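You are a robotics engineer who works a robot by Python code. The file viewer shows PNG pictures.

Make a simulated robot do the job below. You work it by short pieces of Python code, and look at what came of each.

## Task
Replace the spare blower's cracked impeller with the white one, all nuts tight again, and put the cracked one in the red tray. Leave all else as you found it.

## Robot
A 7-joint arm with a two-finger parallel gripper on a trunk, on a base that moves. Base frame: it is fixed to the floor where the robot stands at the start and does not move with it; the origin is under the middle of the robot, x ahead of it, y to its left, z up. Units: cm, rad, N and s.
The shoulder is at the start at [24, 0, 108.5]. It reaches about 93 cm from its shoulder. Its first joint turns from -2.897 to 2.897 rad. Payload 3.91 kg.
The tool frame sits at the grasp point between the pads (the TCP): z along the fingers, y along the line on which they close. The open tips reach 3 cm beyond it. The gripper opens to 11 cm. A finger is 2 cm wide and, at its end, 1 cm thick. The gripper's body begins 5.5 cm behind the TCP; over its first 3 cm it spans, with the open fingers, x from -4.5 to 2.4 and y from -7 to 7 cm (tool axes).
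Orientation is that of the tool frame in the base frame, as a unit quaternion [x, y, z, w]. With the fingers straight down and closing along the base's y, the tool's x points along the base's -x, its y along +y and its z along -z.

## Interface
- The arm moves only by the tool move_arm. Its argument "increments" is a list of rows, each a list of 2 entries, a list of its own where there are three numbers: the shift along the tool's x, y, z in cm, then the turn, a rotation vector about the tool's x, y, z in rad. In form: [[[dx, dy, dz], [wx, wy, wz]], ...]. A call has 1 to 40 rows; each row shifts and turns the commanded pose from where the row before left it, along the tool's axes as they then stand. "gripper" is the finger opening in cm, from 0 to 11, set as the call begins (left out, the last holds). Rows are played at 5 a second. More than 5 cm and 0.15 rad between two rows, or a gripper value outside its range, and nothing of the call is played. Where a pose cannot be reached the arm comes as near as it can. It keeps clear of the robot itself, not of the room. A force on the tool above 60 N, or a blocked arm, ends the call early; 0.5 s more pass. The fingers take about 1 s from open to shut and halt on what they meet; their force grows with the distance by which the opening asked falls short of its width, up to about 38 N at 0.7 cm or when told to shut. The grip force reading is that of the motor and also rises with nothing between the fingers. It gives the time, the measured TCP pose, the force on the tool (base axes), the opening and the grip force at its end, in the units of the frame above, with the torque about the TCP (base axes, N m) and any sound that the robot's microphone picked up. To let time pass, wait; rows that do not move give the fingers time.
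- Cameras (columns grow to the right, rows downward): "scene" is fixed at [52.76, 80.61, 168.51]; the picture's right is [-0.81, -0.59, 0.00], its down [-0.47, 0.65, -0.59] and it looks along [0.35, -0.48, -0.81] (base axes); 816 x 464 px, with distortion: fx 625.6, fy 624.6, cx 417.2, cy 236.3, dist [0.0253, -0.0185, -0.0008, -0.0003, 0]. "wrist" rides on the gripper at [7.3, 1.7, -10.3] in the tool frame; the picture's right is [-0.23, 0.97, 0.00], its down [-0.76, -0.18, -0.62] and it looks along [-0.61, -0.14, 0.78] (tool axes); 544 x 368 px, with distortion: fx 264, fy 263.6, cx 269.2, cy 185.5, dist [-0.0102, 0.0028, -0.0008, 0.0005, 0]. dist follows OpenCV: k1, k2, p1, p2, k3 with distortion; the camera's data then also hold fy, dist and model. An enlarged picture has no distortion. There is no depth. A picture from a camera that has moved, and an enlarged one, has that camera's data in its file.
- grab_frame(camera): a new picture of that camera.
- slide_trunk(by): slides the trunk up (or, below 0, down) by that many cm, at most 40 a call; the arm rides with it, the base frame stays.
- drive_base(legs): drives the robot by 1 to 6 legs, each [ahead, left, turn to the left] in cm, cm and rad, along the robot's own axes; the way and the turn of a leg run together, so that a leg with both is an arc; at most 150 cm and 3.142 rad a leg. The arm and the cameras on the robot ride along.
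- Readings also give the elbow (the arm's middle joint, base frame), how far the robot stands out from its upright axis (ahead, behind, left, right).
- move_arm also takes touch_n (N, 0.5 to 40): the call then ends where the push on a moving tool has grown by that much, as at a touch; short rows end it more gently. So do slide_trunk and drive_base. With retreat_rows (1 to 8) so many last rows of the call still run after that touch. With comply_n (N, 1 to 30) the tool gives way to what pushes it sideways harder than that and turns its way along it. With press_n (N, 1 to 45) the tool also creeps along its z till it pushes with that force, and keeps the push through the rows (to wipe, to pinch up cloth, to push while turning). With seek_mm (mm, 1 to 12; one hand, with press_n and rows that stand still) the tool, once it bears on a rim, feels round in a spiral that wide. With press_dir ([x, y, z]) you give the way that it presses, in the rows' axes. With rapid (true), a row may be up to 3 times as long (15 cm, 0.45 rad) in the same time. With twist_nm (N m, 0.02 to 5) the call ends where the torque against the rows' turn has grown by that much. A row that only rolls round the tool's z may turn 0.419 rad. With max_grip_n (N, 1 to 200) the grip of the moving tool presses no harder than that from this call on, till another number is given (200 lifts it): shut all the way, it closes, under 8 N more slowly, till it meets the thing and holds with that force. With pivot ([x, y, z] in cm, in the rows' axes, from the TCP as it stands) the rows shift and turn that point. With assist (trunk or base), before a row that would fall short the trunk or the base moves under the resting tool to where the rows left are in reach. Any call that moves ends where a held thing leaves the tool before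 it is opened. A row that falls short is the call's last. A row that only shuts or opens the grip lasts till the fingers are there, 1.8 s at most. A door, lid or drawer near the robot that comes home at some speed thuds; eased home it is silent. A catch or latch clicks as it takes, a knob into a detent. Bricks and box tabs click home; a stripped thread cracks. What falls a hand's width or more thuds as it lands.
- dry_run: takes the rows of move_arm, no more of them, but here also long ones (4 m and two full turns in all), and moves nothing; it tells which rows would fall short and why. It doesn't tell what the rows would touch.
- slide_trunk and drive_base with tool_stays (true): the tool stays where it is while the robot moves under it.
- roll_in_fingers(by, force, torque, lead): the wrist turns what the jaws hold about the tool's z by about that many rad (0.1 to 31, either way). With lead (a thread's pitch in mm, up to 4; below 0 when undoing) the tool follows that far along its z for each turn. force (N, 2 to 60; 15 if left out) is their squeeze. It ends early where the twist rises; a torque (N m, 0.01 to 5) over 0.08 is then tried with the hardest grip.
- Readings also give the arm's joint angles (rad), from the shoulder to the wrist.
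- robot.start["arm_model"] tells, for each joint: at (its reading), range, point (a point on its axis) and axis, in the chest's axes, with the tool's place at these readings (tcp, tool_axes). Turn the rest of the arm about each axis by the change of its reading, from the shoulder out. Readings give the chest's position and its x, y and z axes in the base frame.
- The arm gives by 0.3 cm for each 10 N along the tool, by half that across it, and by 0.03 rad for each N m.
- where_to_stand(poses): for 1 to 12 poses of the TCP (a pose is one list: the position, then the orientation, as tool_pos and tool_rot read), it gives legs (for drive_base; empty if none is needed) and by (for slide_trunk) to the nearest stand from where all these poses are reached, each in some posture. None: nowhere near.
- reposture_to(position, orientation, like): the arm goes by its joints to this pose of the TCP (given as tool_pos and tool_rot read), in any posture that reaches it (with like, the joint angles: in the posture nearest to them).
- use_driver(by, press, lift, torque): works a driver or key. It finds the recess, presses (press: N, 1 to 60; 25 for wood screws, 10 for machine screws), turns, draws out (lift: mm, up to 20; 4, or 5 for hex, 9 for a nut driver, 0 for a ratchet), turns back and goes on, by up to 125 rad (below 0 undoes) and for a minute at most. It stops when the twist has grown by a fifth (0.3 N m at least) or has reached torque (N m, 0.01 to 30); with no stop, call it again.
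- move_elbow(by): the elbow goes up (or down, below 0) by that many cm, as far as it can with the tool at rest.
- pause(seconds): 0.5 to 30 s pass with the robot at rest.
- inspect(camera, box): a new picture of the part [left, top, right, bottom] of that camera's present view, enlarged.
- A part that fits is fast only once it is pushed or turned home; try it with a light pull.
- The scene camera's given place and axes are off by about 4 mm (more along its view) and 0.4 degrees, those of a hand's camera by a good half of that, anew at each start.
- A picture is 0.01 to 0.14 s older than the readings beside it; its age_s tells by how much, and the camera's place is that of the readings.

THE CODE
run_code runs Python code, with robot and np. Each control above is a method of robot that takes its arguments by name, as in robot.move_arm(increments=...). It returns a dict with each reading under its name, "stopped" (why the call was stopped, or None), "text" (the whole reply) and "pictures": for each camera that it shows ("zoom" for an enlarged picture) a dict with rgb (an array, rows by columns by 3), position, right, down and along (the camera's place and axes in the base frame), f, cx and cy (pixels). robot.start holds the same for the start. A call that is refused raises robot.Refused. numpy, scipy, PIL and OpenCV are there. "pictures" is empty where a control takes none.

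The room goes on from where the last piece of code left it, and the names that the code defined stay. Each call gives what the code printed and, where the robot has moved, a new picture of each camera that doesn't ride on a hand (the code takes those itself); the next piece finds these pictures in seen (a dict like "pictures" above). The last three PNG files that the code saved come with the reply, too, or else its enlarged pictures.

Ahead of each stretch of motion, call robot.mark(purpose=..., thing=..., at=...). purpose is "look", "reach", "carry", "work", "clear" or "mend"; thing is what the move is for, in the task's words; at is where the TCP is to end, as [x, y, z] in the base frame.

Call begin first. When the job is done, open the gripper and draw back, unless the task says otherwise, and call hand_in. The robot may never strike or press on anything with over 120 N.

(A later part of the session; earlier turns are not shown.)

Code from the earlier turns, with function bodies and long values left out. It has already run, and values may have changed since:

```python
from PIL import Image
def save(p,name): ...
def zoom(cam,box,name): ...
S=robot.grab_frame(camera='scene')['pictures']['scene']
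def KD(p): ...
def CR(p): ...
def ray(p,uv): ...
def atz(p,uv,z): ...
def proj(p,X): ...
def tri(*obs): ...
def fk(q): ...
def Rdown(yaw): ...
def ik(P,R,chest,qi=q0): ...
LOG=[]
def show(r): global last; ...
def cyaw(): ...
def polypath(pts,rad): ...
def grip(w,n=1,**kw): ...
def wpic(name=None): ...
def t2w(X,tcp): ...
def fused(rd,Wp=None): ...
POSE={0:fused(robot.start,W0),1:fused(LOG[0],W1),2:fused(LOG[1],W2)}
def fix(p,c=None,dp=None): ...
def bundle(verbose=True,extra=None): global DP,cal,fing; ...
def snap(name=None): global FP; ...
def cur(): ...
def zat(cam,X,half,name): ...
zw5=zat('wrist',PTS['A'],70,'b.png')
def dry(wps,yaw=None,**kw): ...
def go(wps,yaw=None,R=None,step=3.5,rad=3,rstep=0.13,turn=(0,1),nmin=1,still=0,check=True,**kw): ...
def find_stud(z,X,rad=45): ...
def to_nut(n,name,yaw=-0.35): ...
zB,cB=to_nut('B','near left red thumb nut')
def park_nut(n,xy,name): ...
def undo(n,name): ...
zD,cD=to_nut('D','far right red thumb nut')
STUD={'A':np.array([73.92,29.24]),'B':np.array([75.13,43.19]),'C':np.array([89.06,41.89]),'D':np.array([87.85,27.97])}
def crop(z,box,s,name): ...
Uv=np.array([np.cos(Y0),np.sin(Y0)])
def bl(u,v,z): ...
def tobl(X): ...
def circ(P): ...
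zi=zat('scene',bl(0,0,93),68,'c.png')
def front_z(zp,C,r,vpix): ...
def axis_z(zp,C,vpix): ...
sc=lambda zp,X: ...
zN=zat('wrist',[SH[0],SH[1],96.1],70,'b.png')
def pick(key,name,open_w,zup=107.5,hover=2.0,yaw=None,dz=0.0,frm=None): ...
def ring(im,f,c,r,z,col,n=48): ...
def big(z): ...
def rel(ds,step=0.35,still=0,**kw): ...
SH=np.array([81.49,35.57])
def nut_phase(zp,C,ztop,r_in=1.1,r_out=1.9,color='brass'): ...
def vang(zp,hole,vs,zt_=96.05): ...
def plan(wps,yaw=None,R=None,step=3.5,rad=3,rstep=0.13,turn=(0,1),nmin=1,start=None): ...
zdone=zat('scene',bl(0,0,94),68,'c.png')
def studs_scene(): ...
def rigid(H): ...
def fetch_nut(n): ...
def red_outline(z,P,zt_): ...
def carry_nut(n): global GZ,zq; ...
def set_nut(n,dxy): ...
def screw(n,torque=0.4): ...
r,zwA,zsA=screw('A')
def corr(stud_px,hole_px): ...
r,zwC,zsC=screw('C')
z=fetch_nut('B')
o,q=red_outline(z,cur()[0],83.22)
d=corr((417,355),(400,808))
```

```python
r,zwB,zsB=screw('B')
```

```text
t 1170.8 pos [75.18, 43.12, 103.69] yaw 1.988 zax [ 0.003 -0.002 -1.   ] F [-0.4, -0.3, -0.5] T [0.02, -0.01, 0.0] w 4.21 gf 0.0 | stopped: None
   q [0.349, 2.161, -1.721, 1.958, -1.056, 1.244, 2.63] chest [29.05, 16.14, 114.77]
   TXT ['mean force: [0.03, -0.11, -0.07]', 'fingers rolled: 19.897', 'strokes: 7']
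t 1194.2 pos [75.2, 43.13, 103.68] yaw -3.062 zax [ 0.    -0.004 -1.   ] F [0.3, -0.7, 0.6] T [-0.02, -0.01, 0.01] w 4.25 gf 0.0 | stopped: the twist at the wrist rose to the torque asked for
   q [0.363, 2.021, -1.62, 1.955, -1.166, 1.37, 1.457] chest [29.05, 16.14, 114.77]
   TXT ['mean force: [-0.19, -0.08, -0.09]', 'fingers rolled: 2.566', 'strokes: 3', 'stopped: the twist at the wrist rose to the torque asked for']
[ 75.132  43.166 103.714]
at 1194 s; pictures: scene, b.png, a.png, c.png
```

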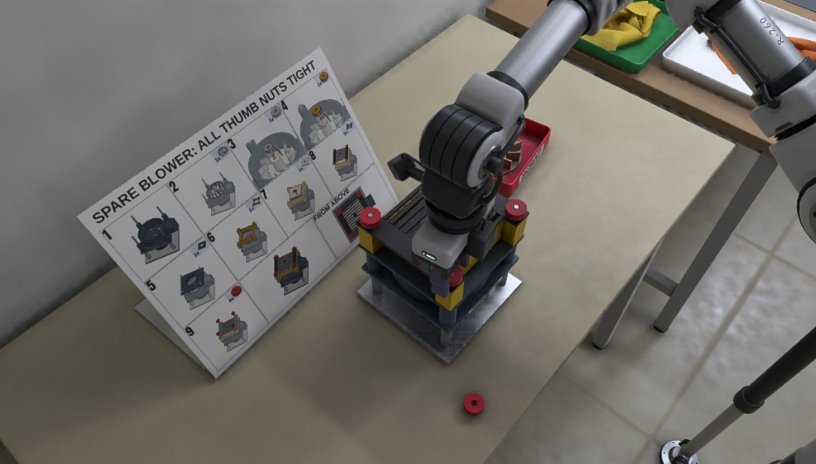

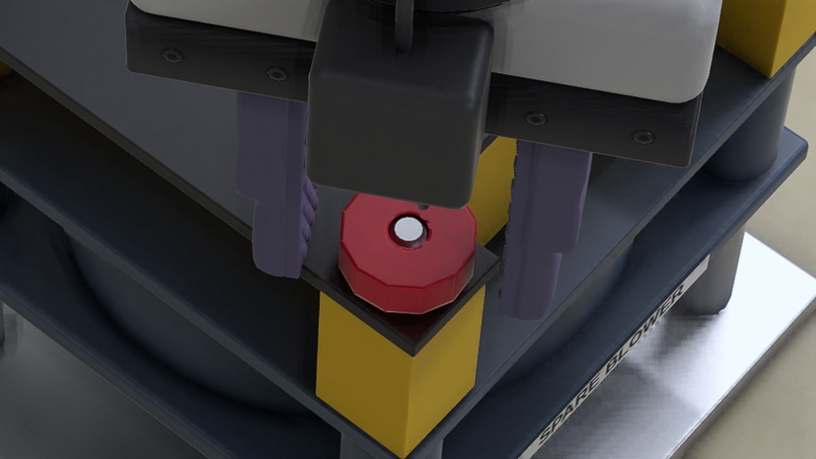

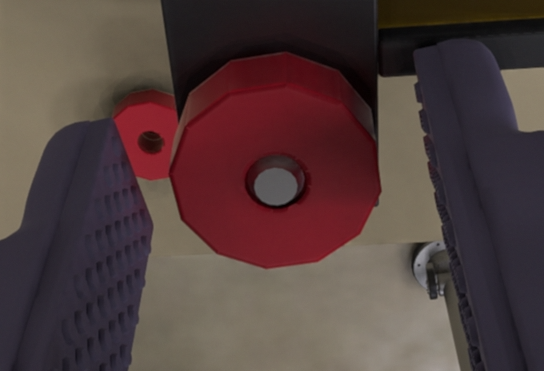

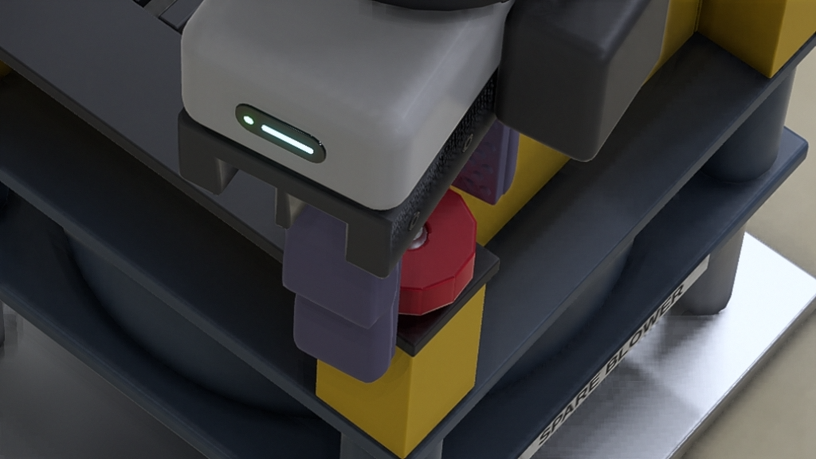

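```python
z=fetch_nut('D'); o,q=red_outline(z,cur()[0],83.22); print(o,q,last['elbow'])
assert q<0.03 and np.linalg.norm(o)<0.5
if abs(o@Uv)>0.1: rel([[o[0],o[1],0]])
carry_nut('D')
```

```text
t 1201.6 pos [66.33, 48.94, 87.1] yaw -0.090 zax [-0.004  0.    -1.   ] F [0.5, 0.8, -0.3] T [-0.03, -0.01, 0.02] w 4.5 gf 0.0 | stopped: None
   q [0.155, 1.497, -1.716, 2.056, -1.702, 1.477, -1.141] chest [29.09, 16.24, 114.69]
   TXT ["joints allow a turn about the tool's z of: [4.189, -1.745]"]
t 1203.0 pos [66.44, 48.9, 85.19] yaw -0.090 zax [-0.002  0.    -1.   ] F [0.3, 0.4, 0.6] T [0.0, -0.01, 0.03] w 4.5 gf 0.1 | stopped: None
   q [0.155, 1.477, -1.754, 2.044, -1.737, 1.45, -1.145] chest [29.09, 16.25, 114.69]
   TXT ["joints allow a turn about the tool's z of: [4.363, -1.745]"]
at [66.47  48.909 85.193] want [66.42  48.894 85.2  ]
[275.318 185.601]
[-0.089  0.047] 0.013960186137921271 [75.14, 13.99, 110.83]
t 1204.0 pos [66.4, 48.71, 85.39] yaw -0.090 zax [ 0.     0.004 -1.   ] F [0.2, -0.4, -0.9] T [-0.02, -0.02, 0.0] w 2.64 gf 38.1 | stopped: None
   q [0.161, 1.478, -1.756, 2.051, -1.742, 1.449, -1.143] chest [29.09, 16.25, 114.69]
   TXT ['mean force: [-0.15, 0.22, 0.08]', "joints allow a turn about the tool's z of: [4.363, -1.745]"]
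t 1208.4 pos [87.9, 28.29, 109.1] yaw -0.088 zax [ 0.006 -0.002 -1.   ] F [-1.0, 0.1, -0.2] T [0.0, -0.01, 0.03] w 2.64 gf 37.9 | stopped: None
   q [0.649, 1.806, -1.391, 1.724, -1.314, 1.705, -1.939] chest [29.02, 16.19, 114.91]
   TXT ["joints allow a turn about the tool's z of: [5.061, -1.047]"]
[ 87.848  28.254 109.146] 3.301285410955458
pred stud [434.126 365.915] pred hole [473.921 810.826]
at 1208 s; pictures: scene, a.png
```

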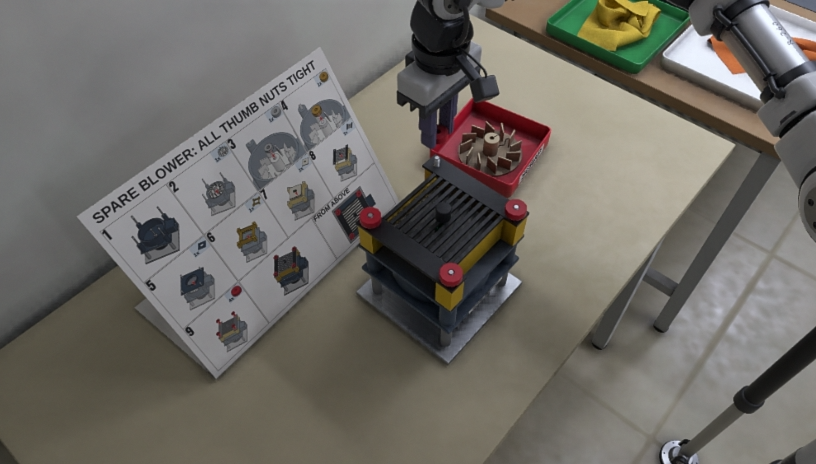

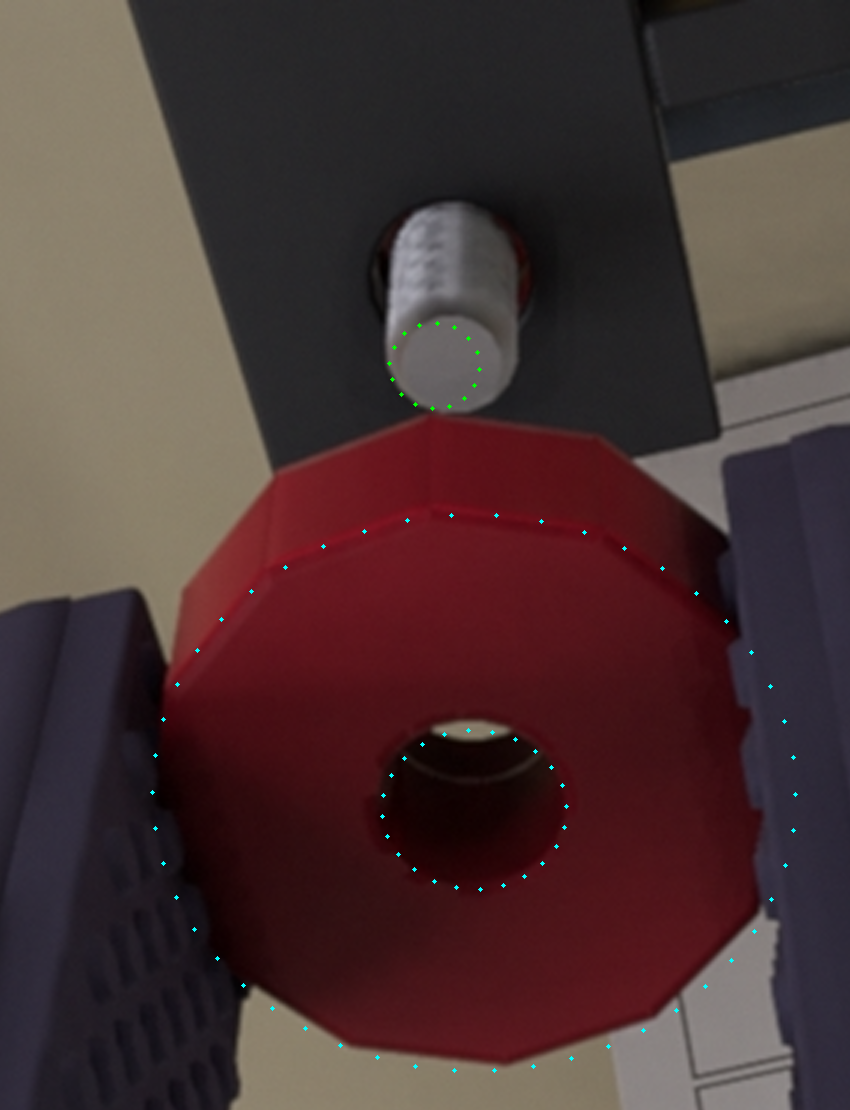

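```python
GZ=3.25
d=corr((452,363),(471,802)); print(d)
dep=set_nut('D',d)
```

```text
stud [ 87.867  28.078 101.9  ] hole [ 87.781  28.263 107.196]
[ 0.086 -0.185]
t 1211.8 pos [87.92, 27.9, 104.15] yaw -0.090 zax [ 0.004 -0.    -1.   ] F [0.8, 0.4, 0.2] T [0.03, 0.02, 0.01] w 2.64 gf 38.0 | stopped: stopped in row 15: the force on the tool changed by as much as was asked; the commanded pose now lies on the row's line, as far along as the tool got
   q [0.661, 1.745, -1.461, 1.77, -1.384, 1.641, -1.927] chest [29.02, 16.19, 114.9]
   TXT ["joints allow a turn about the tool's z of: [5.061, -1.047]", "stopped in row 15: the force on the tool changed by as much as was asked; the commanded pose now lies on the row's line, as far along as the tool got"]
depth 0.9773988409103396 [ 87.914  27.973 104.173]
at 1212 s; pictures: scene, a.png, c.png
```

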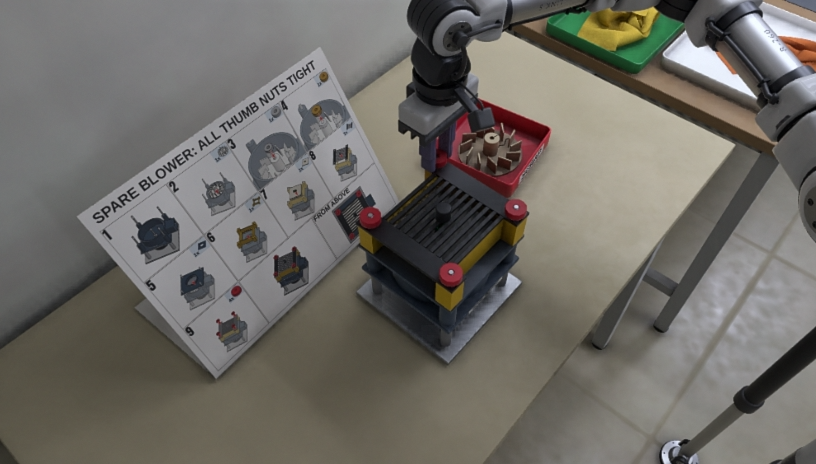

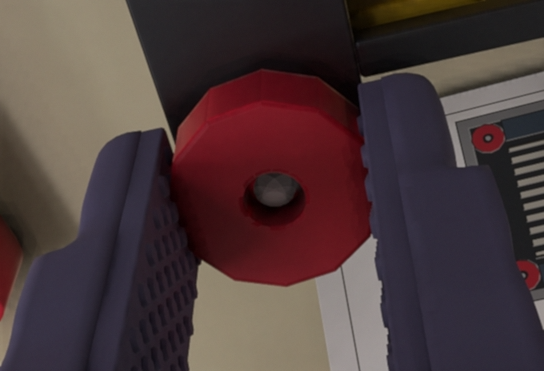

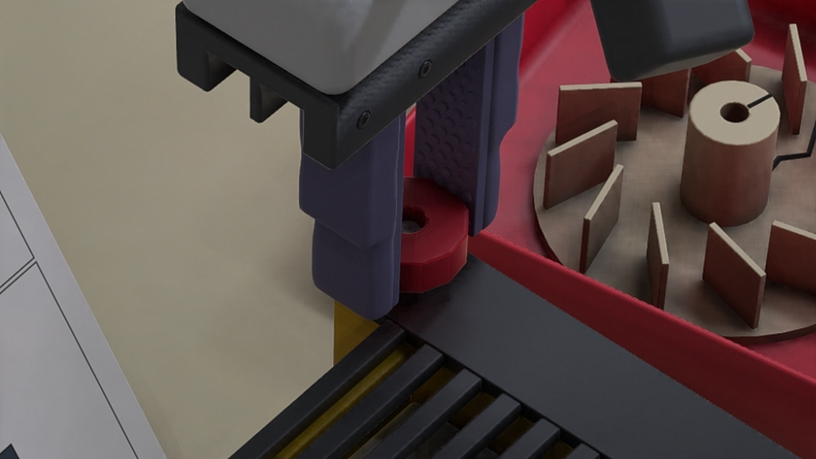

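```python
r,zwD,zsD=screw('D')
```

```text
t 1271.9 pos [87.93, 28.22, 103.78] yaw 1.469 zax [-0.014 -0.002 -1.   ] F [1.0, -0.2, -0.5] T [0.0, -0.03, 0.01] w 4.21 gf 0.1 | stopped: None
   q [0.618, 2.161, -1.84, 1.759, -0.997, 1.253, 2.634] chest [29.03, 16.19, 114.91]
   TXT ['mean force: [0.38, -0.23, 0.03]', 'fingers rolled: 20.42', 'strokes: 7']
t 1295.4 pos [87.81, 28.06, 103.78] yaw 3.104 zax [-0.018  0.002 -1.   ] F [-0.5, -1.2, -0.2] T [0.0, 0.0, 0.01] w 4.26 gf 0.0 | stopped: the twist at the wrist rose to the torque asked for
   q [0.66, 1.967, -1.66, 1.758, -1.178, 1.424, 1.087] chest [29.03, 16.19, 114.91]
   TXT ['mean force: [0.06, 0.23, 0.24]', 'fingers rolled: 2.339', 'strokes: 3', 'stopped: the twist at the wrist rose to the torque asked for']
[ 87.816  28.045 103.733]
at 1295 s; pictures: scene, b.png, a.png, c.png
```

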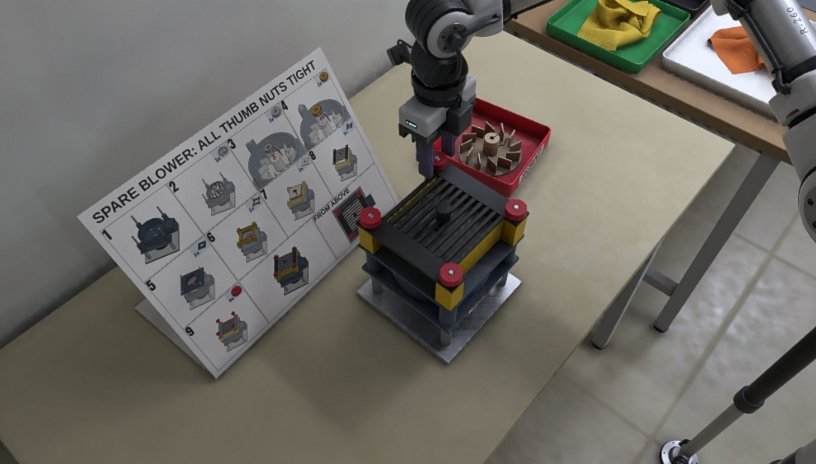

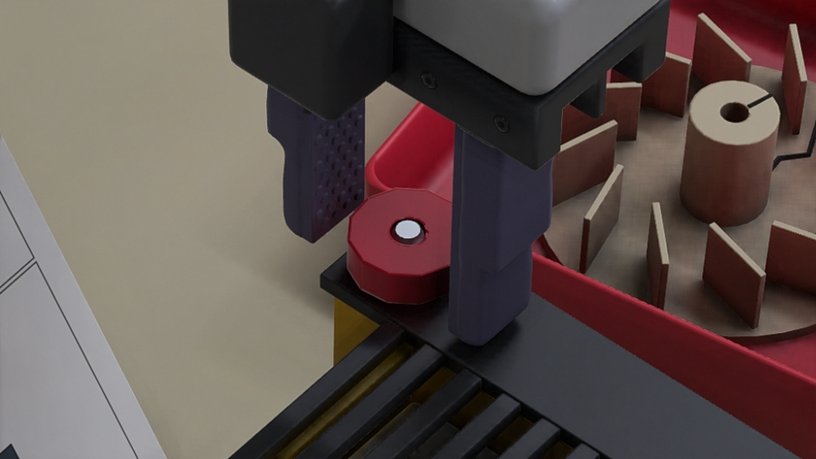

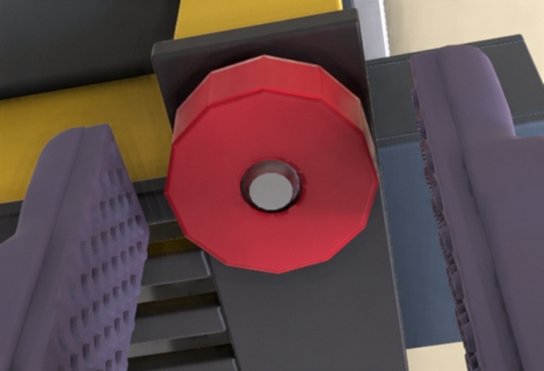

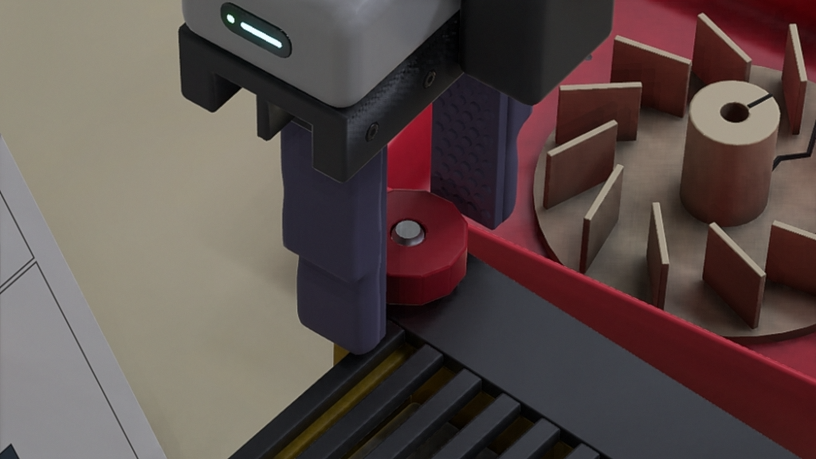

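```python
p=cur()[0]
robot.mark(purpose='clear',thing='spare blower',at=[68,14,117])
go([[p[0],p[1],113],[68,14,117]],rad=5,step=3.3,gripper=11)
ze=zoom('scene',[350,145,530,300],'a.png'); zoom('scene',[420,80,580,210],'b.png')
for n,zw_ in dict(A=zwA,B=zwB,C=zwC,D=zwD).items():
    print(n,nut_phase(zw_,np.r_[POSE[zw_['k']][0][:2],0],101.65,color='red'))
print('orig',nut_phase(zw5,np.r_[STUD['A'],0],101.65,color='red'),nut_phase(zB,np.r_[STUD['B'],0],101.65,color='red'),nut_phase(zD,np.r_[STUD['D'],0],101.65,color='red'))
print('brass',nut_phase(zN,np.r_[SH,0],96.2),nut_phase(zdone,np.r_[SH,0],96.15),nut_phase(zi,np.r_[SH,0],96.15))
Se=robot.grab_frame(camera='scene')['pictures']['scene']
dif=np.abs(Se['rgb'].astype(int)-S['rgb'].astype(int)).sum(2)
Image.fromarray(np.clip(dif*2,0,255).astype(np.uint8)).save('c.png')
print([l for rd in LOG for l in rd['text'].split('\n') if 'sound' in l.lower() or 'heard' in l.lower() or 'thud' in l.lower() or 'crack' in l.lower()])
```

```text
t 1298.4 pos [67.97, 14.03, 116.93] yaw 3.106 zax [ 0.     0.002 -1.   ] F [0.5, 0.6, 0.3] T [0.01, 0.01, 0.02] w 11.0 gf 0.0 | stopped: None
   q [1.332, 1.885, -0.974, 2.272, -0.934, 1.78, 1.145] chest [29.05, 16.17, 114.85]
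   TXT ["joints allow a turn about the tool's z of: [0.349, -4.189]"]
A (np.float64(14.929212589444653), np.float64(0.020613492459780364))
B (np.float64(16.150457398819874), np.float64(0.019376404760838028))
C (np.float64(23.430700900398215), np.float64(0.020630632365269366))
D (np.float64(17.77835170136898), np.float64(0.018488763732596575))
orig (np.float64(25.244276433684625), np.float64(0.020337684210810506)) (np.float64(24.85145198607568), np.float64(0.019504378569044165)) (np.float64(26.97910385973016), np.float64(0.01974725836533644))
brass (np.float64(25.43848051972951), np.float64(0.0242790613961803)) (np.float64(16.664858123147077), np.float64(0.020580843642990943)) (np.float64(26.97617301973005), np.float64(0.021858446038230495))
[]
at 1298 s; pictures: scene, a.png, b.png, c.png
```

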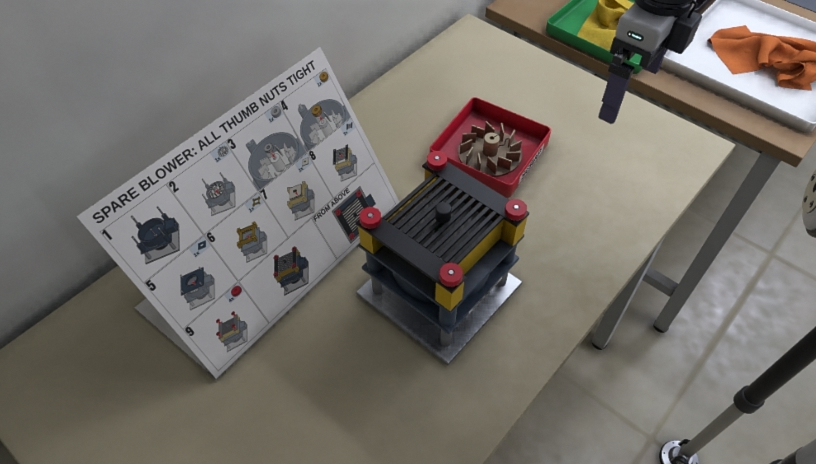

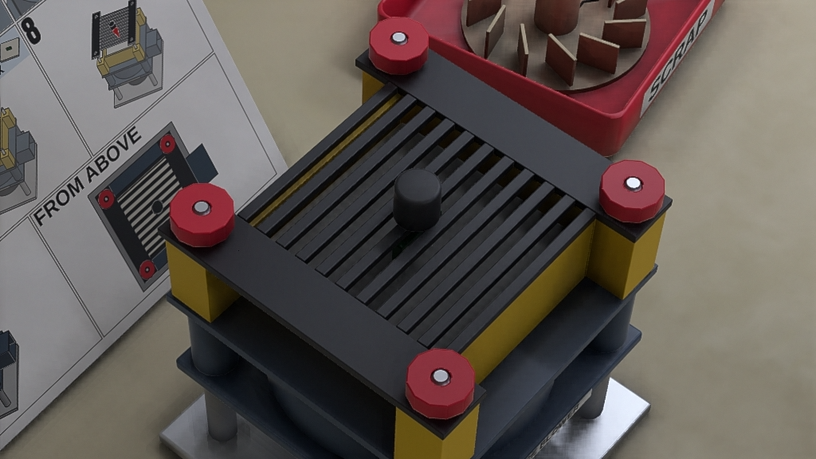

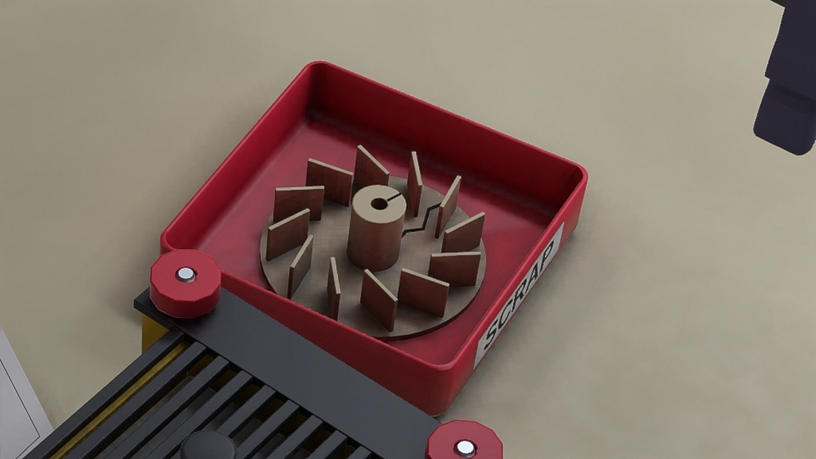

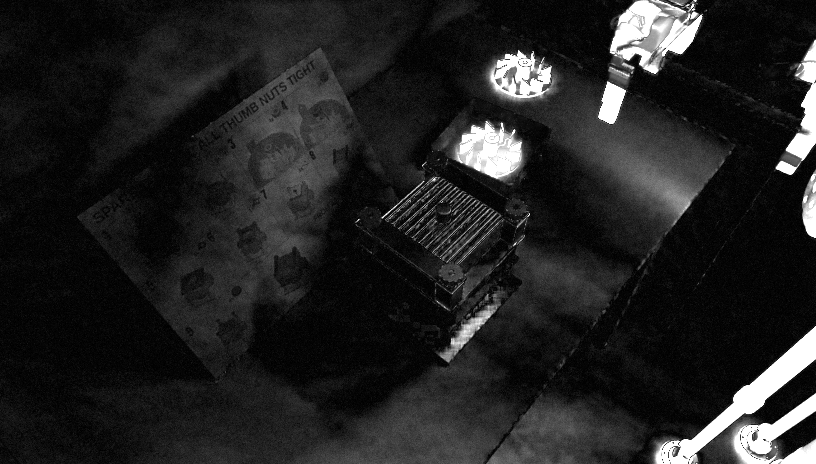

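Request:
hand_in()

```text
Handed in.
```

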